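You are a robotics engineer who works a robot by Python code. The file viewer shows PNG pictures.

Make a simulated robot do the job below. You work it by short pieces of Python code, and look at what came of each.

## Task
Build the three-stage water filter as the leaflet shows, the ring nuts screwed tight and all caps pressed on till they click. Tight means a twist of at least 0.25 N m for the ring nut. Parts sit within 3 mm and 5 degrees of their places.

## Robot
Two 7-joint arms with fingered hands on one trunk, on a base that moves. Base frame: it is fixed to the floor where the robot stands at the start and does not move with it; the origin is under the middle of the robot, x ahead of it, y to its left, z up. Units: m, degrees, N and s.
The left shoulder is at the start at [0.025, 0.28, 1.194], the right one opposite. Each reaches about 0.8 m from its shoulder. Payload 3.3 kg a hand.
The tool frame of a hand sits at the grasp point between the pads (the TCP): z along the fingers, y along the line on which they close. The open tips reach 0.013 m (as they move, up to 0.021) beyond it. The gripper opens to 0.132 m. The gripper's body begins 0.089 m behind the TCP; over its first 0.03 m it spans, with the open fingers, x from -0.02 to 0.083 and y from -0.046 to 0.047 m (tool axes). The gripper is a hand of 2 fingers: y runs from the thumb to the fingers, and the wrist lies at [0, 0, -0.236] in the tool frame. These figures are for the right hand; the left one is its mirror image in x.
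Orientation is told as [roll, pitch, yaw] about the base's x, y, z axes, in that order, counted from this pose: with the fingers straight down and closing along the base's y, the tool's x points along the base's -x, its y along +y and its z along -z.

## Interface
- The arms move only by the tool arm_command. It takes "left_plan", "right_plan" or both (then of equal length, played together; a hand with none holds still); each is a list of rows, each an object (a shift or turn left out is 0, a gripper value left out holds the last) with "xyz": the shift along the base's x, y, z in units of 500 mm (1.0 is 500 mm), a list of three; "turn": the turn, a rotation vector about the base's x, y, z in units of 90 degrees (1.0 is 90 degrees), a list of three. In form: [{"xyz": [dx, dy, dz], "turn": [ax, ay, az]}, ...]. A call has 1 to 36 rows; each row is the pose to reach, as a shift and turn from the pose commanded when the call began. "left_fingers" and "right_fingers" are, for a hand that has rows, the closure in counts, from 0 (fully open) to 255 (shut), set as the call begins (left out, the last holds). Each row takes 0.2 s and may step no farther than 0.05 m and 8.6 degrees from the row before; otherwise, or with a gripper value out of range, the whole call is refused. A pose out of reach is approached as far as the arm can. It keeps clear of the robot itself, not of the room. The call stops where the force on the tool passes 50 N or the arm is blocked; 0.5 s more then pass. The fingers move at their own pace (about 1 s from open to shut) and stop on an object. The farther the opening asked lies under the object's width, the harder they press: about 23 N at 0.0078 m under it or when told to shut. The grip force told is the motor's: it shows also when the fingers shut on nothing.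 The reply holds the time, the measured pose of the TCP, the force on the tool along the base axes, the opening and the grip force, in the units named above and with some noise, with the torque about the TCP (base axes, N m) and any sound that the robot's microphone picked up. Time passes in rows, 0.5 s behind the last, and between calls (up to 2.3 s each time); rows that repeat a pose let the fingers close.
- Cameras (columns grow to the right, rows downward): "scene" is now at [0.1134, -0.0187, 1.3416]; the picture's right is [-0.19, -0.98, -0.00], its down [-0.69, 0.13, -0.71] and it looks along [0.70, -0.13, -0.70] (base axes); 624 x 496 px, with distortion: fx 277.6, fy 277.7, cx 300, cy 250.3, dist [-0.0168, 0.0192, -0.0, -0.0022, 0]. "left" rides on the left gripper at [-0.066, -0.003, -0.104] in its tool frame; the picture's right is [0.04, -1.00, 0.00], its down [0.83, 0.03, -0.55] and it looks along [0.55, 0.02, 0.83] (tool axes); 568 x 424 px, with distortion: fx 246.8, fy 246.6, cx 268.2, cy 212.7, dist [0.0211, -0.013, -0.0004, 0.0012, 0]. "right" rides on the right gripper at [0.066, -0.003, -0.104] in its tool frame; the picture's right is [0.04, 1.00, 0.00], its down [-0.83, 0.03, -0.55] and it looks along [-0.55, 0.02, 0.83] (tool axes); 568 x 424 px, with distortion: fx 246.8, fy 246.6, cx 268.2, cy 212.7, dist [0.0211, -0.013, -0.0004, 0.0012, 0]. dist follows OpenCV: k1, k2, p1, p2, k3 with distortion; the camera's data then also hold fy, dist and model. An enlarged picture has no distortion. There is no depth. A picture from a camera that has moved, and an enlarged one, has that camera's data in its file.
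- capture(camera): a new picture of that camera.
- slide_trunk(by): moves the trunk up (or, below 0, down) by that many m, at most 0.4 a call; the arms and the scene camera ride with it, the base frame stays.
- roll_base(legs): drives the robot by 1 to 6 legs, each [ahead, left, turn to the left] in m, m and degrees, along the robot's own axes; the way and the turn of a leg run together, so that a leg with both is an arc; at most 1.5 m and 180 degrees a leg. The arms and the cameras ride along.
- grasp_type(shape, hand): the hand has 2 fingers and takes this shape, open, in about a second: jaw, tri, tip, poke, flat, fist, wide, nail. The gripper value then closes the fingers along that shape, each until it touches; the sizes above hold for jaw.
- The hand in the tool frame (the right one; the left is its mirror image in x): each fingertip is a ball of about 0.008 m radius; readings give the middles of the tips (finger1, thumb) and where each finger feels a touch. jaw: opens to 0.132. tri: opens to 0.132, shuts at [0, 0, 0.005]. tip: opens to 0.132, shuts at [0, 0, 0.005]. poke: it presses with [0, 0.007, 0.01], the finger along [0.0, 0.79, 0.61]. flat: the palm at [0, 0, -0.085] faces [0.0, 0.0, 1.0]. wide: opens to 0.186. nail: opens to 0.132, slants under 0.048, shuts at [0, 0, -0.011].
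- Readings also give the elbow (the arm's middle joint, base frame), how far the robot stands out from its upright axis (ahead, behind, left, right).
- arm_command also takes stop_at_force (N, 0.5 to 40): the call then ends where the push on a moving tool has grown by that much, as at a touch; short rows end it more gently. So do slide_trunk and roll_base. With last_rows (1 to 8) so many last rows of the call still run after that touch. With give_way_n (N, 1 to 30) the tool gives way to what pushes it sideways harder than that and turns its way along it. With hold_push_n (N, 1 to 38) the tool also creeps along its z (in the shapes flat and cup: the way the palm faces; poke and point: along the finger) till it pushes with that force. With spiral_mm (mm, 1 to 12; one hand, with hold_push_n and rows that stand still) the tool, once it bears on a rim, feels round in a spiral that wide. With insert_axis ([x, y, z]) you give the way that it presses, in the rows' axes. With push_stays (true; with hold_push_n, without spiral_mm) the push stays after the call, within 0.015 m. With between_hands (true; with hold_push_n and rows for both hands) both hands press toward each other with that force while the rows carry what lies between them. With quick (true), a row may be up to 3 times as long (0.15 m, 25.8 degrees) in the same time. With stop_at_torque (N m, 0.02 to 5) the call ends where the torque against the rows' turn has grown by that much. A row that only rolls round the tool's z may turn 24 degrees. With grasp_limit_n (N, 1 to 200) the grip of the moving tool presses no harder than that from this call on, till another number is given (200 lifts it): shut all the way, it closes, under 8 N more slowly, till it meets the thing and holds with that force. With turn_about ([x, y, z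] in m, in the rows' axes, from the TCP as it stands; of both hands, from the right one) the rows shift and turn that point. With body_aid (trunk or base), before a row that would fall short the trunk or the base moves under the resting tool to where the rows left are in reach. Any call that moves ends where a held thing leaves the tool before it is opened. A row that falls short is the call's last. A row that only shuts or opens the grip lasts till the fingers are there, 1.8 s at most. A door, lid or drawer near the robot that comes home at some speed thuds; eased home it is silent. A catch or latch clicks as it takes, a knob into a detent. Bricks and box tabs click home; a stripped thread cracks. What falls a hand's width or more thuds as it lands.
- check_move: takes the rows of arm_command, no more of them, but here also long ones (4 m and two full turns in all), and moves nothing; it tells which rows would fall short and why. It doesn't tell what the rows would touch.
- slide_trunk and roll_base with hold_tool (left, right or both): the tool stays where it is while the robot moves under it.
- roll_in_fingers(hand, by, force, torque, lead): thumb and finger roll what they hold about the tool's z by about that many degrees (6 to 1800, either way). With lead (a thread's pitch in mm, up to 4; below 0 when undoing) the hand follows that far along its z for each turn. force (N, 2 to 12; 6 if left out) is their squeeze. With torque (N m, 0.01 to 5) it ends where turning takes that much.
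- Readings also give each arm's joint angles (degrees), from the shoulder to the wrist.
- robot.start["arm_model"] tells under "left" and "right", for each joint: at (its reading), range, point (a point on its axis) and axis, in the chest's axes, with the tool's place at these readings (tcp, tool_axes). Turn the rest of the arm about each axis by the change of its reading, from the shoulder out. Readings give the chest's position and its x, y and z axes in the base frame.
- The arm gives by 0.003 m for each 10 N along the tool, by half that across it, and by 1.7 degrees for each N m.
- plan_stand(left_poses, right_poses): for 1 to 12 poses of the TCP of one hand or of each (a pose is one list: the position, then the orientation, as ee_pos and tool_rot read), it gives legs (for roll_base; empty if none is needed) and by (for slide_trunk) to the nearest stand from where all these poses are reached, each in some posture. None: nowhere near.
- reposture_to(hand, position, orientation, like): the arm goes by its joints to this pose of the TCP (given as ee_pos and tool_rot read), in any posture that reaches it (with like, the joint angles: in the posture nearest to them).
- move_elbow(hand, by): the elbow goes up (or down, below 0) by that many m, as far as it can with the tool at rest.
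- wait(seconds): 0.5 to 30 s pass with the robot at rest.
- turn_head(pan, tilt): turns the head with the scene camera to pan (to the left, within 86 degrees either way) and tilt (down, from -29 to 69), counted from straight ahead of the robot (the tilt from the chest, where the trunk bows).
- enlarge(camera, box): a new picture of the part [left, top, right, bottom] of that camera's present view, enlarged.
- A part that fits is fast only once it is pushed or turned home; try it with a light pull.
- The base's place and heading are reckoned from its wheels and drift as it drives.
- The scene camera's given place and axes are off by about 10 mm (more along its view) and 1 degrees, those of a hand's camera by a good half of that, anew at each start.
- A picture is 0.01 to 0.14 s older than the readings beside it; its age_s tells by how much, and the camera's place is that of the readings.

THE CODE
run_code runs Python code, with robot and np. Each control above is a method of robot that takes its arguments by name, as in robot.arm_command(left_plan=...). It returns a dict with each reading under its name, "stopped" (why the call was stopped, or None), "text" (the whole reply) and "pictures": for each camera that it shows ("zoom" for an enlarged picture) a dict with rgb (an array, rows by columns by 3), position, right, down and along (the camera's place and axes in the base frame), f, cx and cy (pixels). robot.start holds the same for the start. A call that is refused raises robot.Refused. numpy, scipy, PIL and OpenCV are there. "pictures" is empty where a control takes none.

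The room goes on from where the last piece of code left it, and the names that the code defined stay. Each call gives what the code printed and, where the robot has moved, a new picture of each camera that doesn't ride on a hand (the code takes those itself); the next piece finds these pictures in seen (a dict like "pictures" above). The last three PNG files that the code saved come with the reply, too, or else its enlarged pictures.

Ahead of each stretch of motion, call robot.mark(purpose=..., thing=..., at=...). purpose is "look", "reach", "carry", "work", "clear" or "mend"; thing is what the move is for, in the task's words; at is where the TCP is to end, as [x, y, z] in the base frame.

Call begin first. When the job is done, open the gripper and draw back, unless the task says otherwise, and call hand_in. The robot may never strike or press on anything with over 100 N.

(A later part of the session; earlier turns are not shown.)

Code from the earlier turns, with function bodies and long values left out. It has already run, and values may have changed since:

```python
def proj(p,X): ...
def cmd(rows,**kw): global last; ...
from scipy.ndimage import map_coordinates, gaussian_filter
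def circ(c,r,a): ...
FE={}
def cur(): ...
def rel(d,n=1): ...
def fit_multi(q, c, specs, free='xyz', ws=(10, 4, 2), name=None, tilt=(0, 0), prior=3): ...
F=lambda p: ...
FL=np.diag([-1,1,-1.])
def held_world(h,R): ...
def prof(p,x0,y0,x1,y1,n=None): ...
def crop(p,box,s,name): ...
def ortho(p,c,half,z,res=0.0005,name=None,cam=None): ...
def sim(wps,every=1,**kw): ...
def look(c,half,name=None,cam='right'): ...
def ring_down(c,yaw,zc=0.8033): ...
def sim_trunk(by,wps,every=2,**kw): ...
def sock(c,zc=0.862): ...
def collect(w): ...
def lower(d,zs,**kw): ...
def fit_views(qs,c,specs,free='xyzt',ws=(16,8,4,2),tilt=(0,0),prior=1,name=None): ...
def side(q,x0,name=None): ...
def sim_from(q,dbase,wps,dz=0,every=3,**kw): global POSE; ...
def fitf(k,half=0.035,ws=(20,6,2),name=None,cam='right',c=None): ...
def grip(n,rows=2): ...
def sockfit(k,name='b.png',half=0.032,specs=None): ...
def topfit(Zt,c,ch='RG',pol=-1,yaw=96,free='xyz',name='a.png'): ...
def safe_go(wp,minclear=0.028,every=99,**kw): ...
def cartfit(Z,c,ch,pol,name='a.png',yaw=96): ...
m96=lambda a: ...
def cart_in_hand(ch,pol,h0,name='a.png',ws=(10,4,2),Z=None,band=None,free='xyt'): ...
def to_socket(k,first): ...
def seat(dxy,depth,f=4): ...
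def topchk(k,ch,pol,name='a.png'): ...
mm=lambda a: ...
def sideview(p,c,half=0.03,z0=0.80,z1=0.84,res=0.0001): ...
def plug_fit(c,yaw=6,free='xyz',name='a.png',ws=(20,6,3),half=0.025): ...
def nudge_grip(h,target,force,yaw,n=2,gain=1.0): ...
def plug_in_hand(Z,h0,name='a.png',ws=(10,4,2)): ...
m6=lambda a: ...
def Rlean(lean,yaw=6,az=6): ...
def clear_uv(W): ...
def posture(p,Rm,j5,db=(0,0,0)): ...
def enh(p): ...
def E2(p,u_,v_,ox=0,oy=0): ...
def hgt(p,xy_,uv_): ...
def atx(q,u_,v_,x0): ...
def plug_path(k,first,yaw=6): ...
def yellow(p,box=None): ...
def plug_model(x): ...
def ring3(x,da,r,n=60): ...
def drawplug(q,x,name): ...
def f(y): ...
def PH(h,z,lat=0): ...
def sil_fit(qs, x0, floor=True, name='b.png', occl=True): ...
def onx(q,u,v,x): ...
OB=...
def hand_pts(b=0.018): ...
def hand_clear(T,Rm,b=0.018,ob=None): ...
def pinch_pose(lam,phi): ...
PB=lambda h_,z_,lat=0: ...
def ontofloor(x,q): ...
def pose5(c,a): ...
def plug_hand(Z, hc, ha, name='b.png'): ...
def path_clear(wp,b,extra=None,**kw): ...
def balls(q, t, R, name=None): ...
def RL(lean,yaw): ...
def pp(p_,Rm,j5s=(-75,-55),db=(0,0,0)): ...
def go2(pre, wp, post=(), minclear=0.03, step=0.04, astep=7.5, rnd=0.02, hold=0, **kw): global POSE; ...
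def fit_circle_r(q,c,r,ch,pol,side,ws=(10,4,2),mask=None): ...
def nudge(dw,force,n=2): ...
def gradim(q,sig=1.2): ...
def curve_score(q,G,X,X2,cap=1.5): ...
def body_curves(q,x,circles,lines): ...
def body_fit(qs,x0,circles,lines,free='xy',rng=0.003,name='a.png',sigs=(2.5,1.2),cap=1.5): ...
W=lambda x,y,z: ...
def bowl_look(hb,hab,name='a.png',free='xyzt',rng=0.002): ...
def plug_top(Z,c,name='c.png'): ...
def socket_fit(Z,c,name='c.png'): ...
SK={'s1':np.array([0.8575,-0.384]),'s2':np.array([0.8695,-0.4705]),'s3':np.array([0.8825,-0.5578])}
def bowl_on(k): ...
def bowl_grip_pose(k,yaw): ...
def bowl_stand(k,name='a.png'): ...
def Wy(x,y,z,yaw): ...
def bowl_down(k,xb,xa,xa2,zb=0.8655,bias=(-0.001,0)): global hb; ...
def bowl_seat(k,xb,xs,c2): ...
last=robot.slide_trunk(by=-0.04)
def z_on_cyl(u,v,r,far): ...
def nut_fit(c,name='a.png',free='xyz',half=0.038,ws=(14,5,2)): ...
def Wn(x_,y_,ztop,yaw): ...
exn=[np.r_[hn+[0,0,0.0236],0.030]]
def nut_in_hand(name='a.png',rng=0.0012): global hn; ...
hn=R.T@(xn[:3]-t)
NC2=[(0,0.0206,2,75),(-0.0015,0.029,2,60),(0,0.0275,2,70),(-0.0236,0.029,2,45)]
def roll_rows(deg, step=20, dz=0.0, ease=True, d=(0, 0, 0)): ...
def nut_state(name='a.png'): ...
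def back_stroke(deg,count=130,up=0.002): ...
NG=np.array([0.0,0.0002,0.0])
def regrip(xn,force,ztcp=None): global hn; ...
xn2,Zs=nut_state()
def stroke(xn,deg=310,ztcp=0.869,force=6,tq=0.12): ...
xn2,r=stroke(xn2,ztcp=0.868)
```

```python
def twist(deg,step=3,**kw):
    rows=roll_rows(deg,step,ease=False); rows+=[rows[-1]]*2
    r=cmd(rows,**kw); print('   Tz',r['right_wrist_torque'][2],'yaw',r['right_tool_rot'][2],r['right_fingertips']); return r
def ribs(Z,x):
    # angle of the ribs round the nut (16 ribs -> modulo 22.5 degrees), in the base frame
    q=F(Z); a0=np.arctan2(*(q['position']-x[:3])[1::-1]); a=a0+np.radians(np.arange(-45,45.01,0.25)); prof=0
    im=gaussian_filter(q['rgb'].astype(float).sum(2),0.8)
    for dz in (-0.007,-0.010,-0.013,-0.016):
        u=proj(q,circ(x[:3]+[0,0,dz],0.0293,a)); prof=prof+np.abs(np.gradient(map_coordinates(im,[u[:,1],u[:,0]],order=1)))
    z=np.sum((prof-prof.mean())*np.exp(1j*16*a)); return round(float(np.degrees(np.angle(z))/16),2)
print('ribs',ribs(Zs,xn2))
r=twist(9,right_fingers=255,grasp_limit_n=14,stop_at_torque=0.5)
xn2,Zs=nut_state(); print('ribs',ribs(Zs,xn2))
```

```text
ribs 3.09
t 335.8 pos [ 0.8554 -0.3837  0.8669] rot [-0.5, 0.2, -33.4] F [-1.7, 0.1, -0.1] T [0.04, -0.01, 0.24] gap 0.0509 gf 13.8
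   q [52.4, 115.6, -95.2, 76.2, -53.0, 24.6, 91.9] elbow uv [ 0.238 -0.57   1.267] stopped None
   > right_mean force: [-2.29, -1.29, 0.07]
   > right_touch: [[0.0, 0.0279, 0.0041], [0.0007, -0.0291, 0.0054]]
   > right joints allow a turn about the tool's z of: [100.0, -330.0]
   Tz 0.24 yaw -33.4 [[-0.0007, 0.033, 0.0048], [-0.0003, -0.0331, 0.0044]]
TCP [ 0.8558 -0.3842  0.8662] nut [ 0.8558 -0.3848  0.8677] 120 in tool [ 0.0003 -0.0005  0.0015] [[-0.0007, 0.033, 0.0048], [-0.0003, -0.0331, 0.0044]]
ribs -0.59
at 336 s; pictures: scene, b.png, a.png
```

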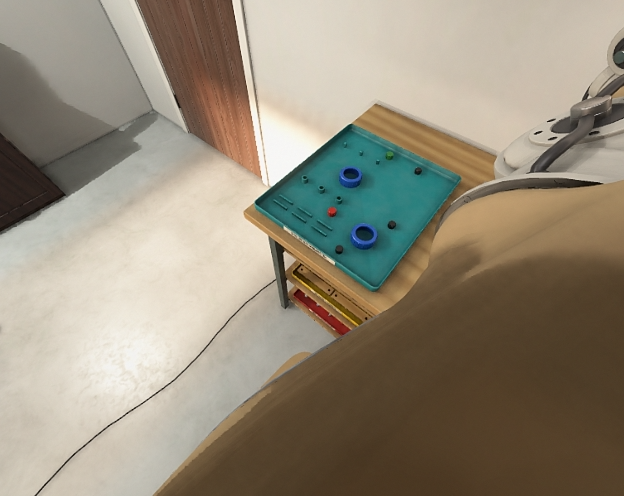

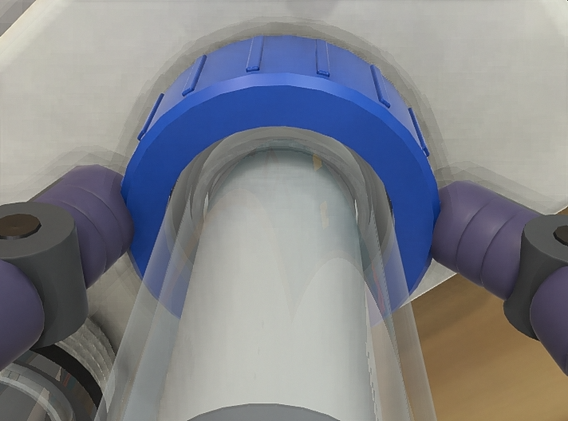

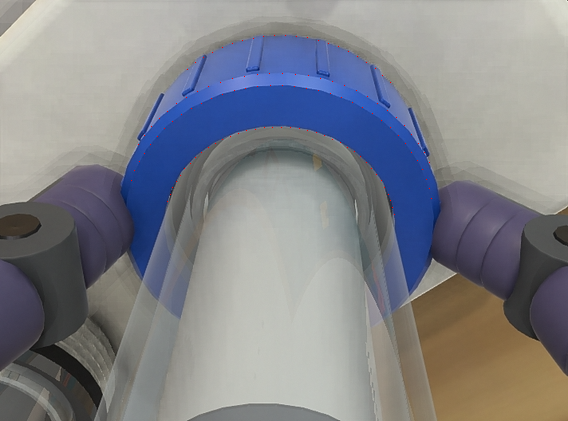

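```python
r=twist(8,step=2.7,stop_at_torque=0.3)
xn2,Zs=nut_state(); print('ribs',ribs(Zs,xn2))
```

```text
t 336.9 pos [ 0.8551 -0.3837  0.8666] rot [-0.4, -0.2, -41.3] F [-0.4, 0.2, 2.0] T [0.01, 0.03, 0.31] gap 0.0504 gf 14.1
   q [54.3, 115.7, -95.5, 76.2, -54.4, 23.4, 99.1] elbow uv [ 0.238 -0.574  1.268] stopped None
   > right_mean force: [-0.52, 0.34, 2.15]
   > right_touch: [[0.0001, 0.0283, 0.0053], [0.0002, -0.0284, 0.0048]]
   > right joints allow a turn about the tool's z of: [90.0, -340.0]
   Tz 0.31 yaw -41.3 [[-0.0007, 0.033, 0.0048], [-0.0003, -0.0331, 0.0044]]
TCP [ 0.8572 -0.3825  0.8667] nut [ 0.8576 -0.3833  0.8678] 122 in tool [ 0.0008 -0.0004  0.001 ] [[-0.0007, 0.033, 0.0048], [-0.0003, -0.0331, 0.0044]]
ribs -4.69
at 337 s; pictures: scene, b.png, a.png
```

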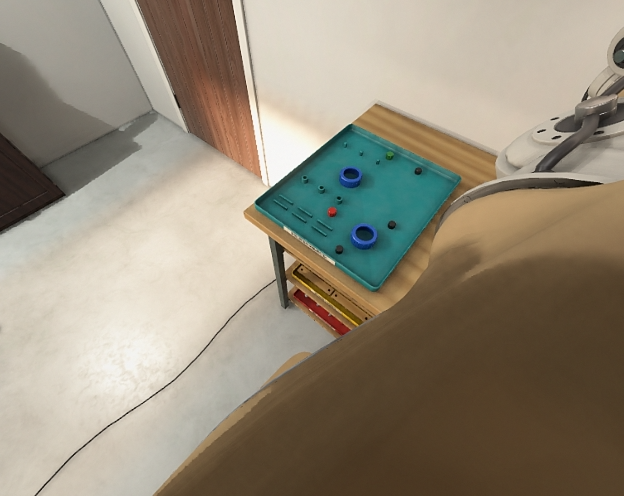

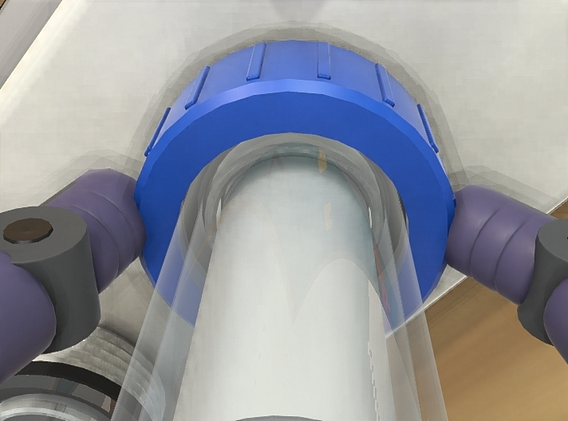

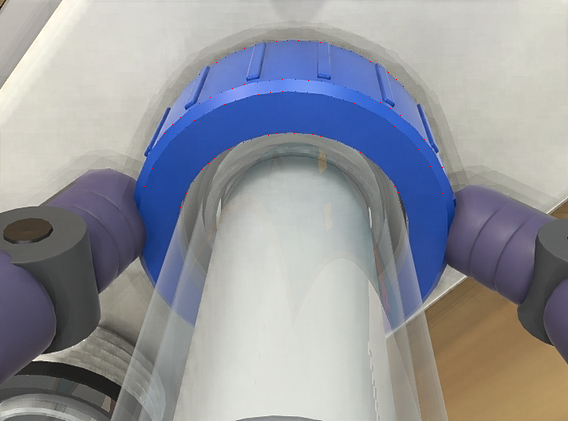

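```python
r=twist(8,step=2.7,right_fingers=255,grasp_limit_n=18,stop_at_torque=0.25)
xn2,Zs=nut_state(); print('ribs',ribs(Zs,xn2))
```

```text
t 338.4 pos [ 0.8574 -0.3836  0.8671] rot [-0.6, -0.5, -48.8] F [-3.9, 0.6, 3.2] T [0.08, 0.02, 0.44] gap 0.0503 gf 18.5
   q [55.8, 115.4, -95.6, 75.5, -56.2, 22.8, 105.7] elbow uv [ 0.238 -0.572  1.262] stopped None
   > right_mean force: [-3.01, 0.39, 2.04]
   > right_touch: [[0.0, 0.0281, 0.0047], [-0.0006, -0.0276, 0.005]]
   > right joints allow a turn about the tool's z of: [80.0, -350.0]
   Tz 0.44 yaw -48.8 [[-0.0007, 0.033, 0.0048], [-0.0003, -0.0331, 0.0044]]
TCP [ 0.8561 -0.3834  0.8657] nut [ 0.8567 -0.3845  0.8668] 121 in tool [ 0.0013 -0.0002  0.0011] [[-0.0007, 0.033, 0.0048], [-0.0003, -0.0331, 0.0044]]
ribs -7.73
at 338 s; pictures: scene, b.png, a.png
```

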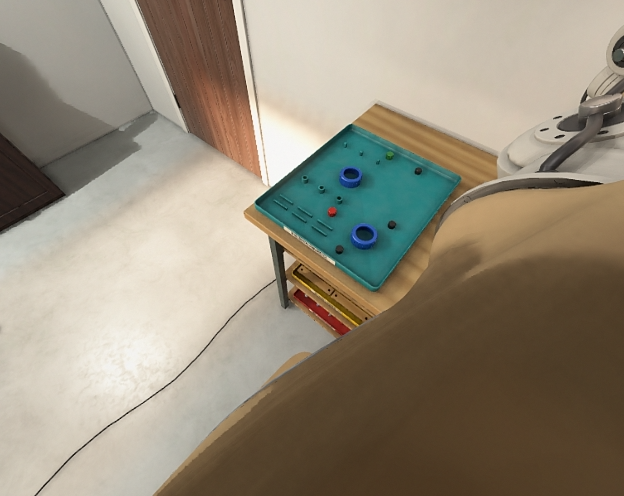

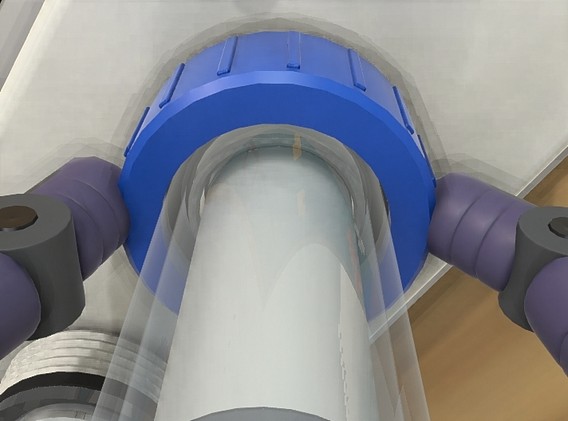

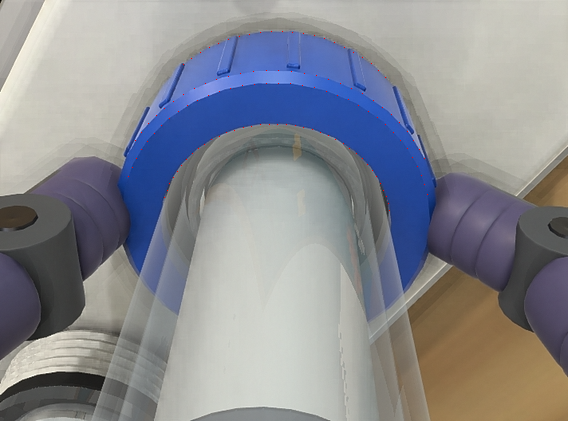

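```python
def nut_on(k):
    c=SK[k]; OB[k+'b']=(c[0],c[1],0.0297,0.867)
nut_on('s1'); t,R=cur(); ya=last['right_tool_rot'][2]; e_=-np.array([np.cos(np.radians(ya)),np.sin(np.radians(ya)),0]); n_=FE['nutB']['c']
wp=[(t+e_*0.025+[0,0,0.018],ya),(t+e_*0.06+[0,0,0.014],ya+4),([0.775,-0.24,0.862],5),([0.72,-0.13,0.856],55),([n_[0],n_[1],0.853],100)]
pc=path_clear(wp,0.045,rnd=0.015,astep=8.3); print(pc); o=sim(wp,every=2,rnd=0.015,astep=8.3)
```

```text
{'s1': (0.0037, 0), 's1b': (0.007, 0), 's1k': (0.0001, 0), 'nutB': (0.0115, 17)}
0 [ 56. 118. -91.  81. -59.  20. 108.] 0.0 [0.096 0.239 0.107] [ 0.234 -0.579  1.27 ]
2 [ 54. 116. -84.  91. -61.  15. 106.] 0.0 [0.095 0.246 0.107] [ 0.238 -0.57   1.269]
4 [ 51. 112. -80.  93. -62.  12.  95.] 0.0 [0.098 0.262 0.104] [ 0.246 -0.551  1.263]
6 [ 49. 107. -74.  93. -64.  10.  83.] 0.0 [0.105 0.283 0.1  ] [ 0.254 -0.532  1.253]
8 [ 47. 102. -68.  93. -68.   7.  70.] 0.0 [0.119 0.309 0.095] [ 0.26  -0.51   1.238]
10 [ 48.  95. -61.  91. -75.   4.  57.] 0.0 [0.138 0.342 0.091] [ 0.265 -0.484  1.217]
12 [ 58.  88. -65.  87. -82.  -1.  42.] 0.0 [0.16  0.362 0.092] [ 0.265 -0.454  1.195]
14 [ 80.  81. -87.  84. -82.  -1.  29.] 0.0 [0.162 0.364 0.108] [ 0.262 -0.42   1.193]
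16 [ 84.  75. -91.  80. -82.  -1.  16.] 0.0 [0.165 0.364 0.125] [ 0.255 -0.387  1.192]
18 [ 85.  68. -92.  75. -82.  -0.   2.] 0.0 [0.168 0.364 0.143] [ 0.243 -0.353  1.191]
19 [ 86.  66. -93.  74. -82.   0.  -1.] 0.0 [0.169 0.364 0.146] [ 0.24  -0.346  1.191]
20 min clear [0.094 0.239 0.09 ] every row is in reach
at 338 s; pictures: scene
```

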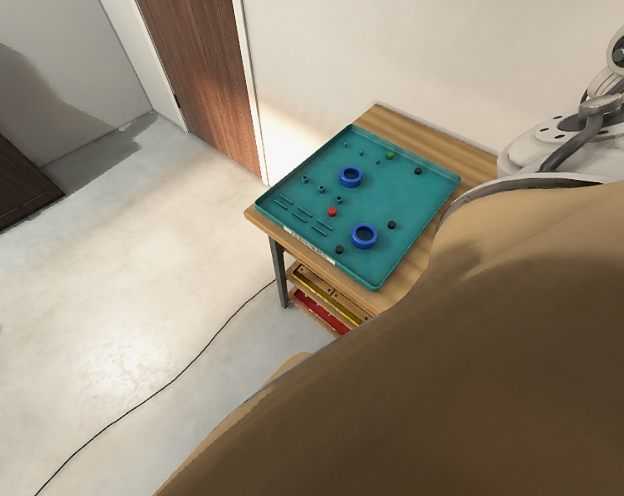

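```python
robot.mark(purpose="reach",thing="second blue ring nut",at=[n_[0],n_[1],0.828])
go2([(0,0,0.001),(0,0,0.008)],wp,rnd=0.015,astep=8.3,right_fingers=113)
x,h,Zn=nut_fit(n_)
```

```text
rows 22 min clear [0.094 0.238 0.09 ] err 0.0 end q [ 86.  66. -93.  74. -82.   0.  -1.] every row is in reach
t 343.3 pos [ 0.6622 -0.0414  0.8538] rot [0.2, 0.2, 99.1] F [0.8, -0.1, -0.9] T [0.0, -0.01, 0.04] gap 0.0738 gf 0.0
   q [88.9, 66.4, -97.8, 75.5, -80.1, 1.7, 0.6] elbow uv [ 0.239 -0.346  1.196] stopped None
   > right joints allow a turn about the tool's z of: [170.0, -180.0]
nut top [ 0.6649 -0.0422  0.8287] [0. 0.] 0.15 69 in tool [ 0.0001 -0.0016 -0.0245]
at 343 s; pictures: scene, a.png
```

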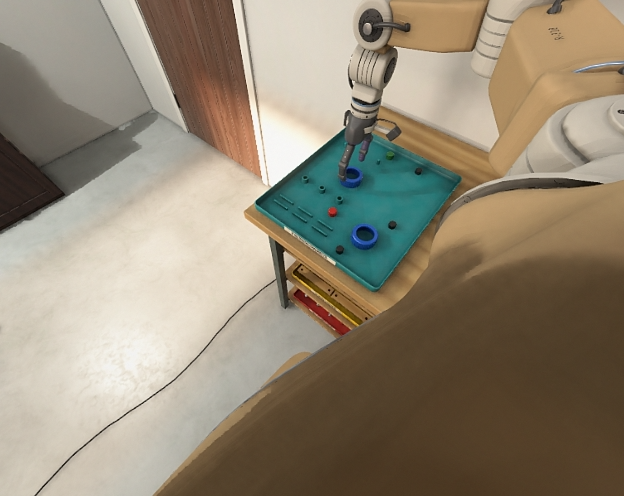

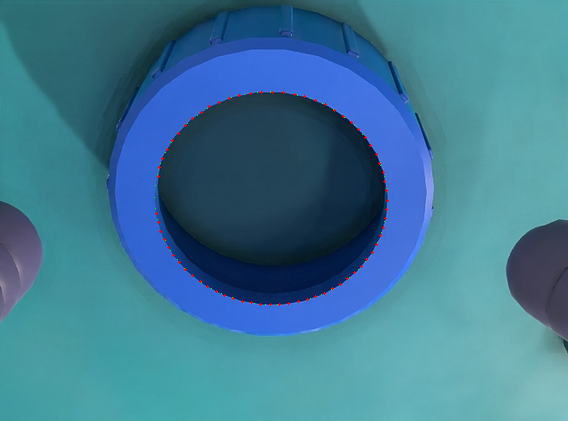

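```python
NG=np.array([0.0002,0.0003,0.0025])
def nut_pick(x,h):
    global hn,exn
    t,R=cur(); d=R@FL@(h-NG); print(d)
    lower(d[:2],[0.008,0.018,-d[2]-0.002,-d[2]])
    x,h,Zn=nut_fit(x); t,R=cur(); d=R@FL@(h-NG); d[2]=0
    nudge(d,10,3); print(last['right_fingertips'],last.get('right_touch'))
    x,h,Zn=nut_fit(x,free='xyzt'); hn=FL@h; exn=[np.r_[hn+[0,0,0.0236],0.030]]; return x
x=nut_pick(x,h); OB.pop('nutB',None); s=SK['s2']
wp=[Wn(x[0]+0.003,x[1]-0.004,0.852,104),Wn(0.73,-0.14,0.853,150),Wn(0.775,-0.225,0.858,184),Wn(0.785,-0.29,0.885,187),Wn(0.792,-0.385,0.935,187),Wn(0.806,-0.445,0.975,187),Wn(0.822,-0.462,0.9895,187),Wn(s[0],s[1],0.9865,187)]
print(path_clear(wp,0.037,exn,rnd=0.015,astep=8.3,step=0.036)); o=sim(wp,rnd=0.015,astep=8.3,step=0.036,every=2)
```

```text
[ 0.0018  0.0001 -0.027 ]
t 344.3 pos [ 0.6659 -0.0415  0.8266] rot [0.3, 0.2, 99.0] F [-0.5, 0.6, 0.6] T [-0.03, 0.03, -0.02] gap 0.0738 gf 0.0
   q [87.9, 65.3, -103.5, 73.9, -73.7, 3.3, 0.6] elbow uv [ 0.237 -0.343  1.191] stopped None
   > right joints allow a turn about the tool's z of: [170.0, -180.0]
nut top [ 0.6648 -0.0417  0.8288] [0. 0.] 0.13 70 in tool [0.0009 0.0008 0.0019]
t 345.8 pos [ 0.6656 -0.0405  0.8255] rot [0.3, 0.2, 99.0] F [0.0, 0.1, 0.7] T [0.0, -0.02, -0.01] gap 0.0528 gf 10.0
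   q [87.8, 65.1, -103.5, 73.6, -73.5, 3.3, 0.5] elbow uv [ 0.238 -0.342  1.189] stopped None
   > right_mean force: [0.2, -0.18, 0.31]
   > right_touch: [[0.0012, 0.0289, 0.0051], [-0.0005, -0.0282, 0.0042]]
   > right joints allow a turn about the tool's z of: [170.0, -180.0]
[[0.0004, 0.0335, 0.0047], [0.0, -0.0346, 0.0038]] [[0.0012, 0.0289, 0.0051], [-0.0005, -0.0282, 0.0042]]
nut top [ 0.664  -0.0413  0.8288] [ 0.  -0.3] 0.11 69 in tool [-0.0006  0.0005  0.0036]
{'floor': (0.0083, 0), 'part-s1': (0.0132, 16), 'part-s2': (0.0118, 18), 'part-s2k': (0.0059, 20)}
0 [  91.   67. -103.   76.  -76.    3.   -4.] 0.0 [0.162 0.365 0.147] [ 0.242 -0.35   1.198]
2 [  93.   74. -105.   81.  -77.    2.  -22.] 0.0 [0.156 0.365 0.131] [ 0.254 -0.383  1.201]
4 [  95.   80. -106.   84.  -77.    2.  -41.] 0.0 [0.154 0.365 0.114] [ 0.261 -0.416  1.202]
6 [  96.   87. -107.   86.  -78.    1.  -62.] 0.0 [0.155 0.362 0.097] [ 0.264 -0.448  1.2  ]
8 [  97.   94. -106.   87.  -79.    0.  -84.] 0.0 [0.157 0.355 0.078] [ 0.264 -0.484  1.198]
10 [  96.  101. -104.   87.  -81.   -0. -107.] 0.0 [0.16  0.333 0.061] [ 0.259 -0.521  1.196]
12 [  82.  112.  -90.   93.  -82.    3. -116.] 0.0 [0.141 0.283 0.067] [ 0.243 -0.574  1.218]
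14 [  75.  123.  -83.   97.  -82.    8. -122.] 0.0 [0.118 0.236 0.09 ] [ 0.218 -0.618  1.246]
16 [  69.  132.  -80.   95.  -82.   14. -131.] 0.0 [0.09  0.196 0.114] [ 0.19  -0.646  1.276]
18 [  62.  136.  -79.   83.  -82.   22. -146.] 0.0 [0.059 0.172 0.14 ] [ 0.179 -0.646  1.304]
20 [  53.  127.  -82.   61.  -79.   31. -158.] 0.0 [0.06  0.199 0.131] [ 0.211 -0.604  1.301]
21 min clear [0.058 0.172 0.06 ] every row is in reach
at 346 s; pictures: scene, a.png
```

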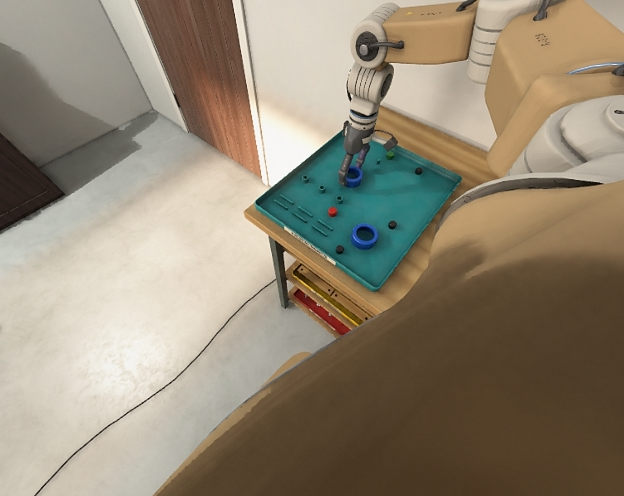

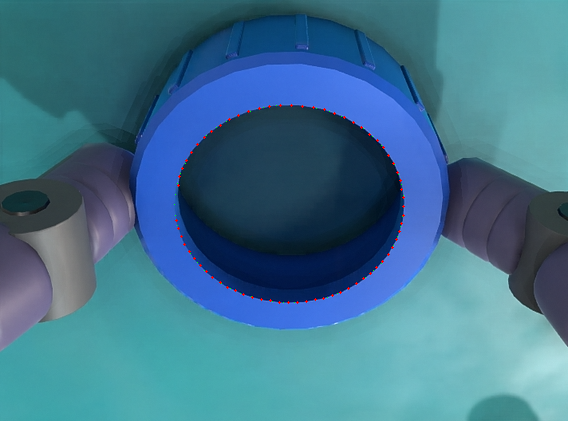

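```python
robot.mark(purpose="carry",thing="second ring nut over the middle bowl",at=[s[0],s[1],0.873])
go2([(0,0,0.005)],wp,rnd=0.015,astep=8.3,step=0.036,minclear=0.04)
print(last['right_fingertips'],last.get('right_touch'))
def nut_over(s):
    xn,Zn=nut_in_hand()
    Zb=look([s[0],s[1],0.946],0.024)
    xt,sc=body_fit([F(Zb)],np.array([s[0],s[1],0.8575,0,0]),[(0.0825,0.020,95,178),(0.0825,0.017,100,178),(0.0985,0.004,60,178)],[],'xy',rng=0.004,name='c.png'); print('bowl',xt[:2],round(sc),'d',xt[:2]-xn[:2]); return xn,xt
xn,xt=nut_over(s)
```

```text
rows 22 min clear [0.058 0.172 0.06 ] err 0.0 end q [  53.  127.  -82.   61.  -79.   31. -158.] every row is in reach
t 350.7 pos [ 0.8691 -0.4712  0.9867] rot [0.0, -0.4, -172.8] F [-0.4, -0.6, -0.5] T [-0.01, 0.04, -0.01] gap 0.0523 gf 10.2
   q [45.0, 129.1, -86.6, 67.4, -67.3, 38.5, -149.6] elbow uv [ 0.207 -0.597  1.324] stopped None
   > right_touch: [[0.001, 0.0289, 0.0054], [-0.0012, -0.0273, 0.0046]]
   > right joints allow a turn about the tool's z of: [330.0, -110.0]
[[0.0004, 0.0335, 0.0047], [0.0, -0.0346, 0.0038]] [[0.001, 0.0289, 0.0054], [-0.0012, -0.0273, 0.0046]]
nut top [ 0.8711 -0.4712  0.9892] tilt [0.88 0.68] in tool [-0.0006  0.0007  0.0032] 212
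bowl [ 0.8696 -0.4712] 106 d [-0.0014  0.0001]
at 351 s; pictures: scene, a.png, c.png
```

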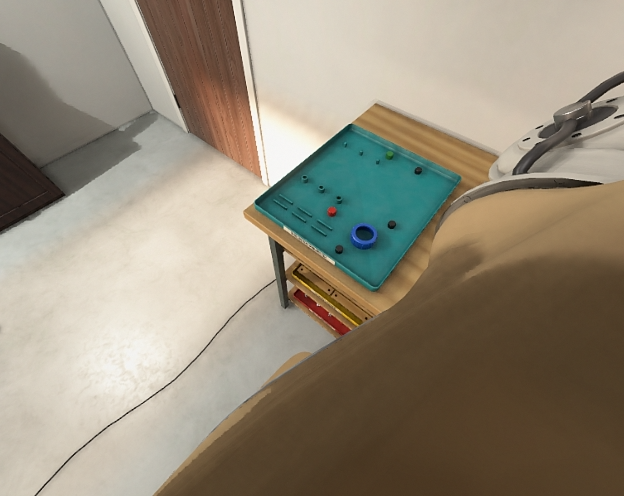

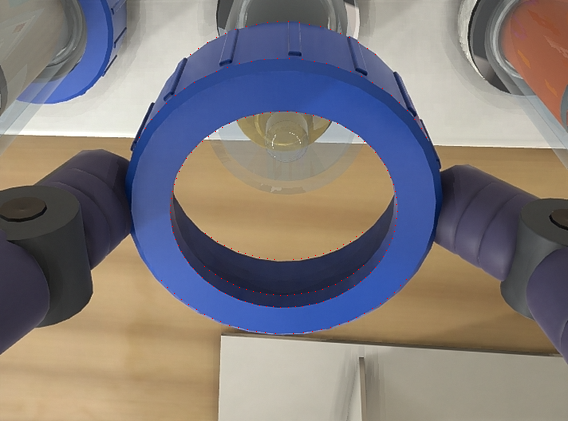

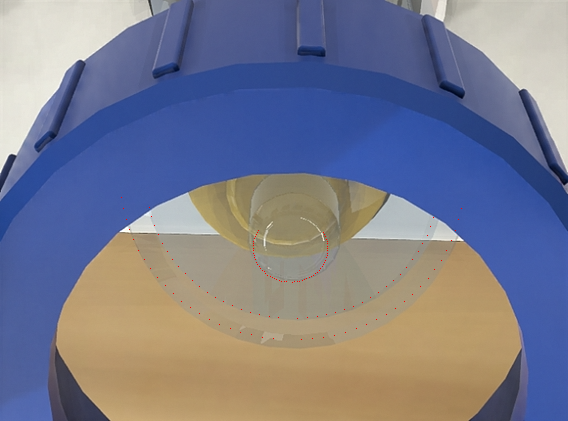

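```python
def nut_down(s,xn,d):
    global hn
    t,R=cur(); hn=R.T@(xn[:3]-t); zs=xn[2]-np.array([xn[2]-0.004,0.973,0.960,0.951,0.944,0.936,0.924,0.910,0.898,0.890,0.887])
    lower(d,zs)
    t,R=cur(); Zs=look([s[0]+0.005,s[1],0.85],0.04,'b.png'); Zt=look([s[0],s[1],0.945],0.024); t,R=cur(); q=F(Zs)
    xn2,sc=body_fit([q],np.r_[t+R@hn,0,0],NC2,[],'xy',rng=0.0016,name='a.png',cap=5)
    xb_,e,n=fit_multi(q,np.array([s[0],s[1],0.8395]),[(0,0.025,'L',-1,'near',lambda a:np.abs(np.sin(a-0.1))<0.62)],'xy',ws=(10,5,2),name='c.png')
    ch='G' if s[1]<-0.52 else 'Y'
    xa,e2_,n2=fit_multi(F(Zt),np.array([s[0],s[1],0.9315]),[(-0.003,0.013,ch,-1,'near'),(0,0.013,ch,-1,'far',lambda a:np.abs(np.sin(a-0.1))>0.55)],'xyz',ws=(14,6,3))
    print('nut',xn2[:3],'boss',xb_[:2],round(e,2),n,'plug',xa[:3],round(e2_,2),n2); return xn2,xb_,xa
xn2,xb_,xa=nut_down(s,xn,[-0.0013,-0.0002])
```

```text
t 353.2 pos [ 0.8686 -0.4713  0.8816] rot [0.0, -0.4, -172.9] F [0.1, -0.1, -0.5] T [0.01, -0.02, 0.0] gap 0.0523 gf 9.7
   q [60.9, 122.6, -104.9, 69.0, -55.8, 28.8, -143.6] elbow uv [ 0.218 -0.606  1.27 ] stopped None
   > right_touch: [[0.0012, 0.0288, 0.0056], [-0.0009, -0.0289, 0.005]]
   > right joints allow a turn about the tool's z of: [330.0, -110.0]
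nut [ 0.8684 -0.4708  0.8844] boss [ 0.8686 -0.4708] 0.3 13 plug [ 0.8681 -0.4704  0.9313] 0.23 49
at 353 s; pictures: scene, b.png, a.png, c.png
```

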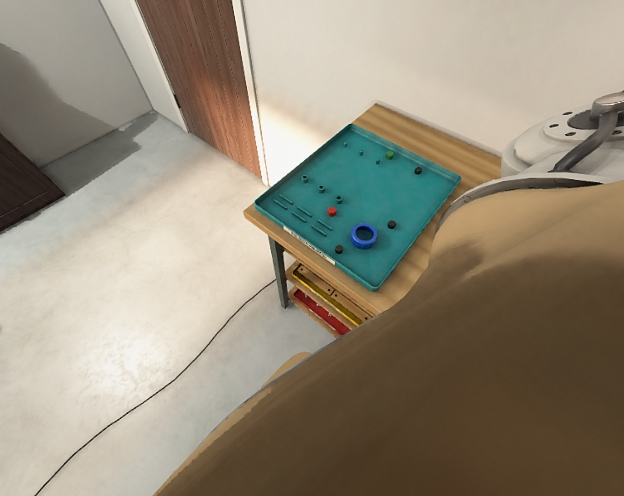

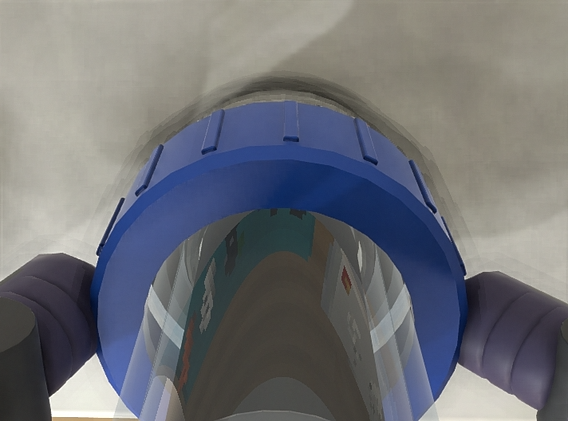

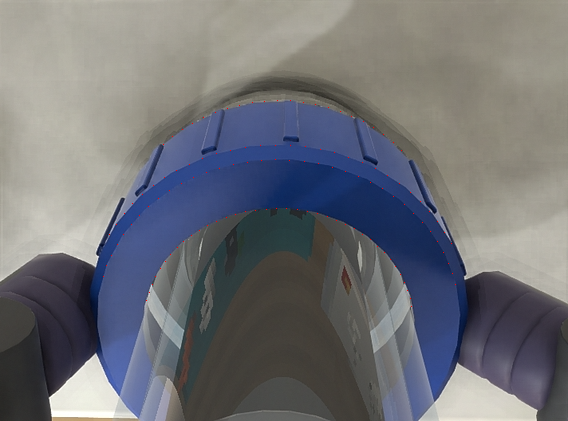

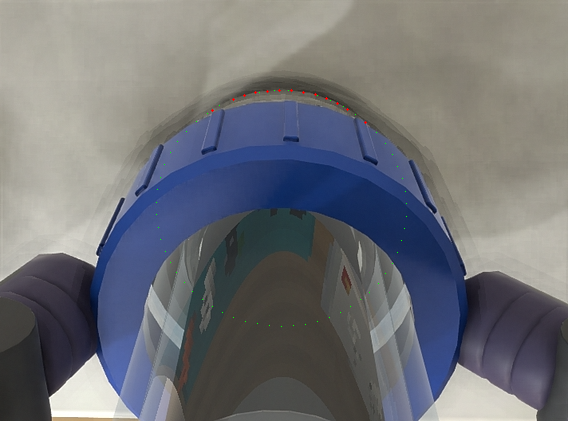

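```python
def nut_start(s,d=(0,0)):
    r=lower(d,[0.002,0.004,0.006,0.008,0.010,0.012,0.014,0.016],stop_at_force=4)
    x,Zs=nut_state()
    assert 0.8735<x[2]<0.8785,x
    robot.mark(purpose="work",thing="ring nut: screw on clockwise",at=[s[0],s[1],0.867])
    r=cmd(roll_rows(315,18),hold_push_n=5,stop_at_torque=0.15)
    x,Zs=nut_state(); return x
xn2=nut_start(s)
```

```text
t 355.2 pos [ 0.8689 -0.4706  0.8733] rot [0.1, -0.3, -172.9] F [0.5, -2.1, 0.6] T [-0.02, 0.0, -0.05] gap 0.0523 gf 9.8
   q [62.0, 121.7, -106.8, 68.6, -54.5, 28.5, -143.1] elbow uv [ 0.221 -0.603  1.262] stopped stopped in row 7 (right hand): the force on the tool changed by as much as was asked; the commanded pose now lies on the row's line, as far along as the tool got
   > right_touch: [[0.0006, 0.03, 0.0048], [-0.0017, -0.0281, 0.0044]]
   > right joints allow a turn about the tool's z of: [330.0, -110.0]
   > stopped in row 7 (right hand): the force on the tool changed by as much as was asked; the commanded pose now lies on the row's line, as far along as the tool got
TCP [ 0.8689 -0.4705  0.8728] nut [ 0.8698 -0.4713  0.8766] 120 in tool [-0.0008  0.001   0.0038] [[0.0001, 0.0352, 0.0055], [0.0, -0.0346, 0.0038]]
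t 359.4 pos [ 0.8694 -0.4703  0.8693] rot [0.1, -0.3, -127.5] F [2.3, -3.0, 4.4] T [-0.07, -0.09, 0.01] gap 0.0518 gf 9.9
   q [94.4, 122.2, -97.5, 53.4, -85.0, 1.4, 149.3] elbow uv [ 0.219 -0.62   1.194] stopped None
   > right_touch: [[0.0005, 0.0301, 0.0052], [0.0006, -0.0277, 0.0038]]
   > right joints allow a turn about the tool's z of: [20.0, -360.0]
TCP [ 0.8691 -0.4697  0.8686] nut [ 0.8698 -0.4712  0.8737] 117 in tool [0.0008 0.0015 0.0051] [[0.0001, 0.0352, 0.0055], [-0.0002, -0.0334, 0.0038]]
at 359 s; pictures: scene, b.png, a.png
```

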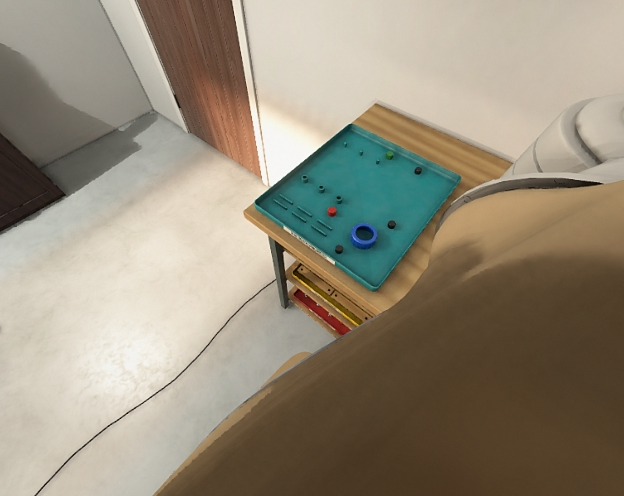

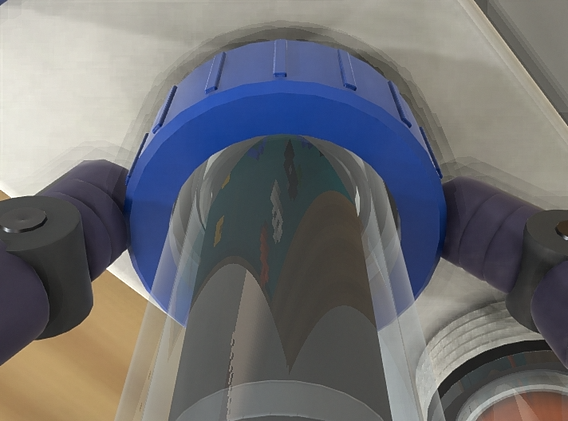

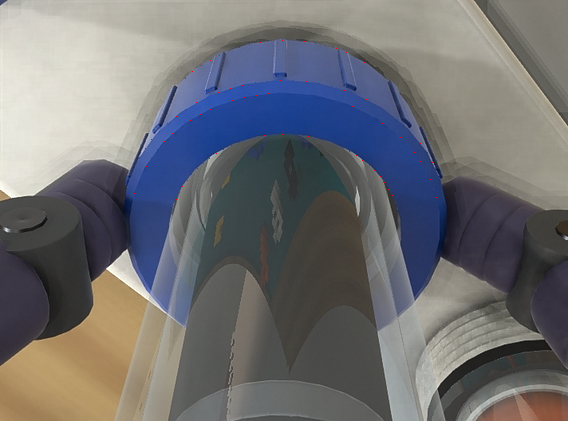

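```python
NG=np.array([0.0,0.0002,0.0])
def back_stroke(deg,count=130,up=0.002,dxy=(0,0)):
    d=np.array([dxy[0],dxy[1],up]); rows=[{'xyz':(d/0.5).tolist()}]
    for r_ in roll_rows(-deg,23.5): r_['xyz']=(d/0.5).tolist(); rows.append(r_)
    return cmd(rows,right_fingers=count)
def stroke(xn,deg=315,ztcp=0.869,force=6,tq=0.12,step=22,fwd=None):
    global hn
    t,R=cur(); dz=ztcp-t[2]
    back_stroke(deg,up=float(np.clip(dz,0.0005,0.005)),dxy=np.clip(xn[:2]-t[:2],-0.002,0.002)*0.8)
    hn=cur()[1].T@(xn[:3]-cur()[0])
    x,Zs=nut_state(); t,R=cur(); h=FL@R.T@(x[:3]-t); d=R@FL@np.r_[(h-NG)[:2],0]; d[2]=0
    assert np.linalg.norm(d)<0.004
    rows=rel(d)*2
    for r_ in roll_rows(fwd or deg,step): r_['xyz']=(d/0.5).tolist(); rows.append(r_)
    hn=R.T@(x[:3]-t-d)
    r=cmd(rows,right_fingers=255,grasp_limit_n=force,hold_push_n=2,stop_at_torque=tq)
    x,Zs=nut_state(); return x,r
xn2,r=stroke(xn2,ztcp=0.870)
if not r['stopped']: xn2,r=stroke(xn2,ztcp=0.869)
```

```text
t 363.0 pos [ 0.8678 -0.472   0.8699] rot [-0.3, -0.1, -172.5] F [0.0, -0.3, 0.0] T [0.03, 0.02, 0.01] gap 0.0649 gf 0.1
   q [9.5, 113.6, -117.6, 75.1, 22.2, 37.2, -94.4] elbow uv [ 0.243 -0.515  1.296] stopped None
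   > right_touch: [-, [-0.0003, -0.0674, -0.0483]]
   > right joints allow a turn about the tool's z of: [330.0, -100.0]
TCP [ 0.8687 -0.4708  0.8699] nut [ 0.8692 -0.4715  0.8739] 116 in tool [-0.0004  0.0007  0.0041] [[-0.0005, 0.0409, 0.0049], [0.0002, -0.0411, 0.0052]]
t 367.8 pos [ 0.8706 -0.4708  0.8658] rot [-0.1, 0.3, -128.1] F [-2.3, -0.3, 0.7] T [-0.01, 0.01, 0.05] gap 0.053 gf 5.7
   q [81.3, 122.2, -103.5, 59.8, -73.0, 15.8, 157.7] elbow uv [ 0.221 -0.619  1.22 ] stopped None
   > right_touch: [[-0.0008, 0.0295, 0.0053], [0.0006, -0.0291, 0.0045]]
   > right joints allow a turn about the tool's z of: [20.0, -360.0]
TCP [ 0.8695 -0.4715  0.866 ] nut [ 0.8695 -0.4717  0.8708] 117 in tool [0.0002 0.0001 0.0048] [[-0.0002, 0.0346, 0.0051], [0.0001, -0.0342, 0.0052]]
t 371.4 pos [ 0.8688 -0.4715  0.8684] rot [0.1, 0.0, -172.6] F [-0.2, 0.4, 0.4] T [0.01, -0.03, 0.0] gap 0.0642 gf 0.1
   q [8.7, 113.2, -117.5, 75.0, 22.6, 36.9, -94.0] elbow uv [ 0.245 -0.511  1.291] stopped None
   > right joints allow a turn about the tool's z of: [330.0, -100.0]
TCP [ 0.8695 -0.4716  0.868 ] nut [ 0.8697 -0.4711  0.8706] 116 in tool [-0.0002 -0.0005  0.0026] [[-0.0003, 0.0401, 0.0041], [-0.0001, -0.041, 0.0049]]
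t 376.6 pos [ 0.8692 -0.4724  0.8657] rot [-0.2, -0.2, -127.8] F [1.8, -1.6, 2.3] T [0.01, 0.06, 0.07] gap 0.0522 gf 5.5
   q [80.6, 121.8, -103.7, 59.8, -72.7, 16.3, 158.0] elbow uv [ 0.22  -0.619  1.223] stopped None
   > right_touch: [[0.0002, 0.0297, 0.0054], [0.0005, -0.0277, 0.0046]]
   > right joints allow a turn about the tool's z of: [20.0, -360.0]
TCP [ 0.8698 -0.4706  0.8657] nut [ 0.87  -0.471  0.869] 116 in tool [0.0003 0.0004 0.0033] [[-0.001, 0.0327, 0.005], [-0.0002, -0.0338, 0.0052]]
at 377 s; pictures: scene, b.png, a.png
```

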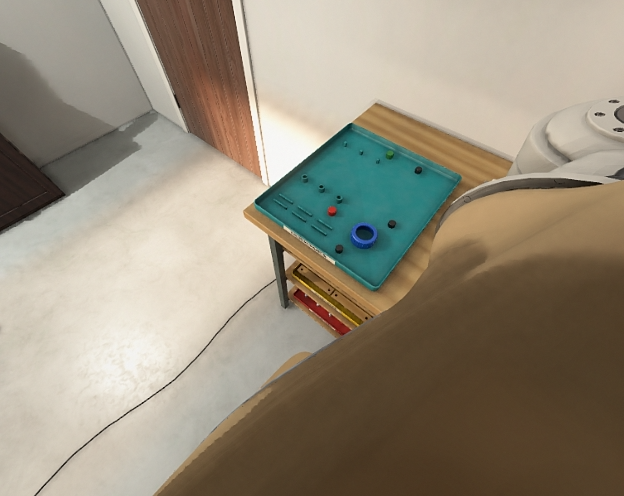

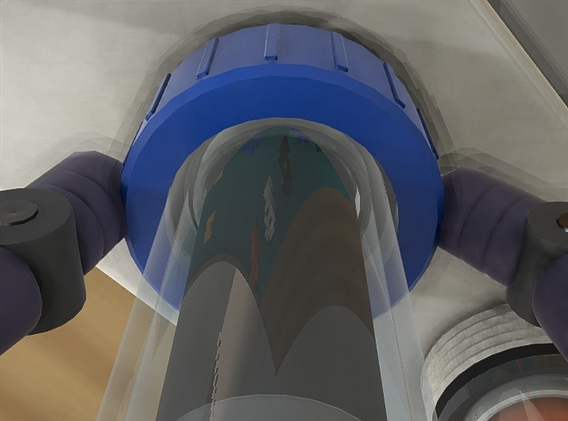

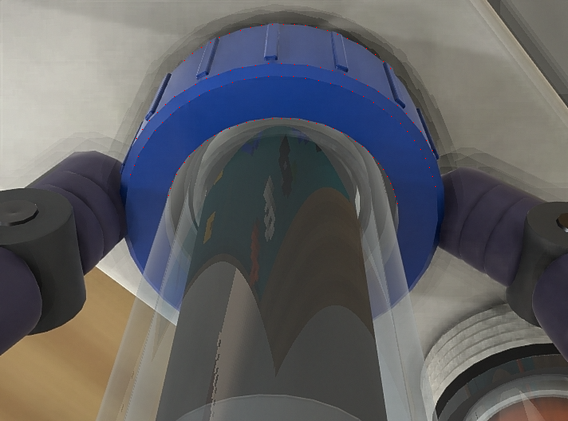

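```python
def last_stroke(xn,back=270,fast=150,ztcp=0.868):
    global hn
    t,R=cur(); back_stroke(back,count=134,up=float(np.clip(ztcp-t[2],0.0005,0.005)),dxy=np.clip(xn[:2]-t[:2],-0.002,0.002)*0.8)
    hn=cur()[1].T@(xn[:3]-cur()[0])
    x,Zs=nut_state(); t,R=cur(); h=FL@R.T@(x[:3]-t); d=R@FL@np.r_[(h-NG)[:2],0]; d[2]=0; assert np.linalg.norm(d)<0.004
    angs=list(np.cumsum([11]+[22]*int((fast-11)//22)+[15])); 
    while angs[-1]<back-9: angs.append(angs[-1]+9)
    rows=rel(d)*2+[{'xyz':(d/0.5).tolist(),'turn':(R[:,2]*a/90).tolist()} for a in angs]
    hn=R.T@(x[:3]-t-d)
    r=cmd(rows,right_fingers=255,grasp_limit_n=8,hold_push_n=2,stop_at_torque=0.12)
    x,Zs=nut_state(); print('ribs',ribs(Zs,x)); return x,r
xn2,r=last_stroke(xn2)
```

```text
t 379.8 pos [ 0.8686 -0.4722  0.8679] rot [0.5, 0.1, 142.5] F [0.0, 0.0, -0.2] T [-0.02, -0.01, -0.02] gap 0.062 gf 0.1
   q [18.1, 115.6, -115.8, 76.1, 8.1, 38.2, -58.1] elbow uv [ 0.24  -0.532  1.299] stopped None
   > right joints allow a turn about the tool's z of: [290.0, -150.0]
TCP [ 0.8697 -0.4717  0.8681] nut [ 0.8704 -0.4715  0.87  ] 121 in tool [-0.0005 -0.0006  0.0019] [[0.0001, 0.0388, 0.0047], [0.0004, -0.0397, 0.0053]]
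t 383.6 pos [ 0.8706 -0.473   0.8673] rot [-0.4, 0.4, -19.1] F [0.6, 0.4, 0.3] T [0.0, 0.02, -0.16] gap 0.0525 gf 8.0
   q [55.4, 120.4, -110.0, 69.5, -44.7, 33.0, 69.1] elbow uv [ 0.224 -0.594  1.27 ] stopped stopped in row 12 (right hand): the torque grew by the amount asked; the commanded pose is now the measured one
   > right_touch: [[-0.0001, 0.0274, 0.0053], [-0.0006, -0.0285, 0.0044]]
   > right joints allow a turn about the tool's z of: [130.0, -310.0]
   > stopped in row 12 (right hand): the torque grew by the amount asked; the commanded pose is now the measured one
TCP [ 0.8706 -0.4712  0.8658] nut [ 0.8697 -0.471   0.8672] 120 in tool [-0.001  -0.0001  0.0014] [[0.0001, 0.0341, 0.0047], [0.0003, -0.0342, 0.0041]]
ribs -9.35
at 384 s; pictures: scene, b.png, a.png
```

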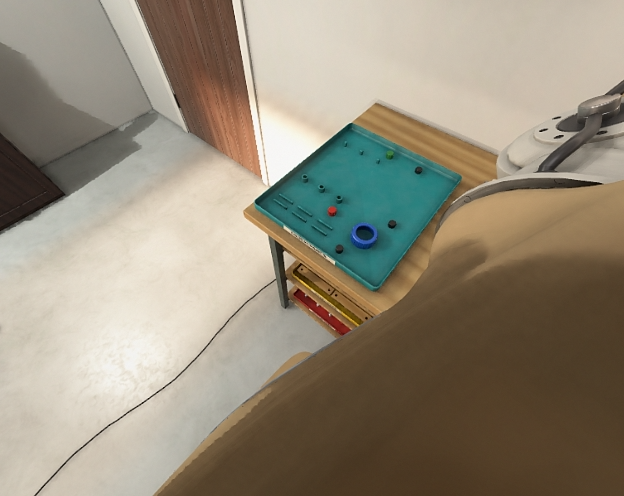

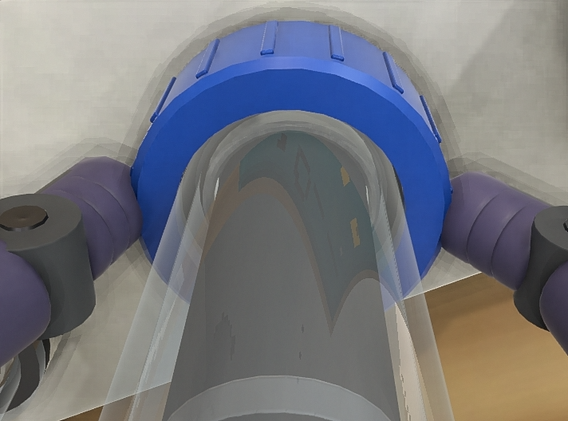

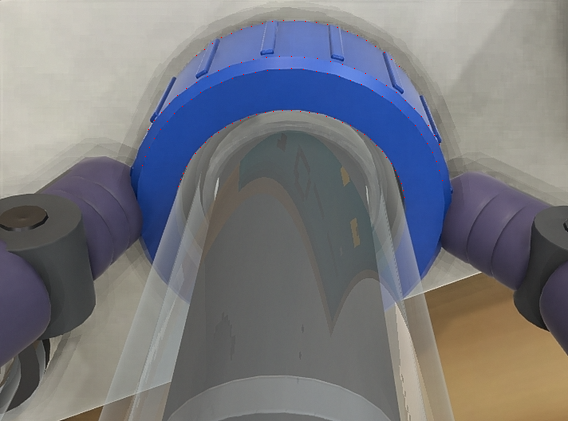

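```python
r=twist(18,step=3,right_fingers=255,grasp_limit_n=18)
xn2,Zs=nut_state(); print('ribs',ribs(Zs,xn2))
```

```text
t 385.3 pos [ 0.8698 -0.4722  0.866 ] rot [-0.3, 0.3, -35.9] F [-3.3, 0.4, 2.1] T [-0.04, 0.04, 0.63] gap 0.0515 gf 17.9
   q [59.6, 120.8, -109.2, 68.4, -49.7, 30.9, 82.5] elbow uv [ 0.223 -0.6    1.261] stopped None
   > right_mean force: [-2.4, 0.0, 1.07]
   > right_touch: [[-0.001, 0.029, 0.0047], [0.0013, -0.0286, 0.0042]]
   > right joints allow a turn about the tool's z of: [110.0, -330.0]
   Tz 0.63 yaw -35.9 [[0.0007, 0.0326, 0.0051], [0.0003, -0.0342, 0.0041]]
TCP [ 0.8697 -0.4706  0.8659] nut [ 0.8698 -0.4708  0.8672] 121 in tool [ 0.0001 -0.0002  0.0013] [[0.0007, 0.0326, 0.0051], [0.0003, -0.0342, 0.0041]]
ribs 4.65
at 385 s; pictures: scene, b.png, a.png
```

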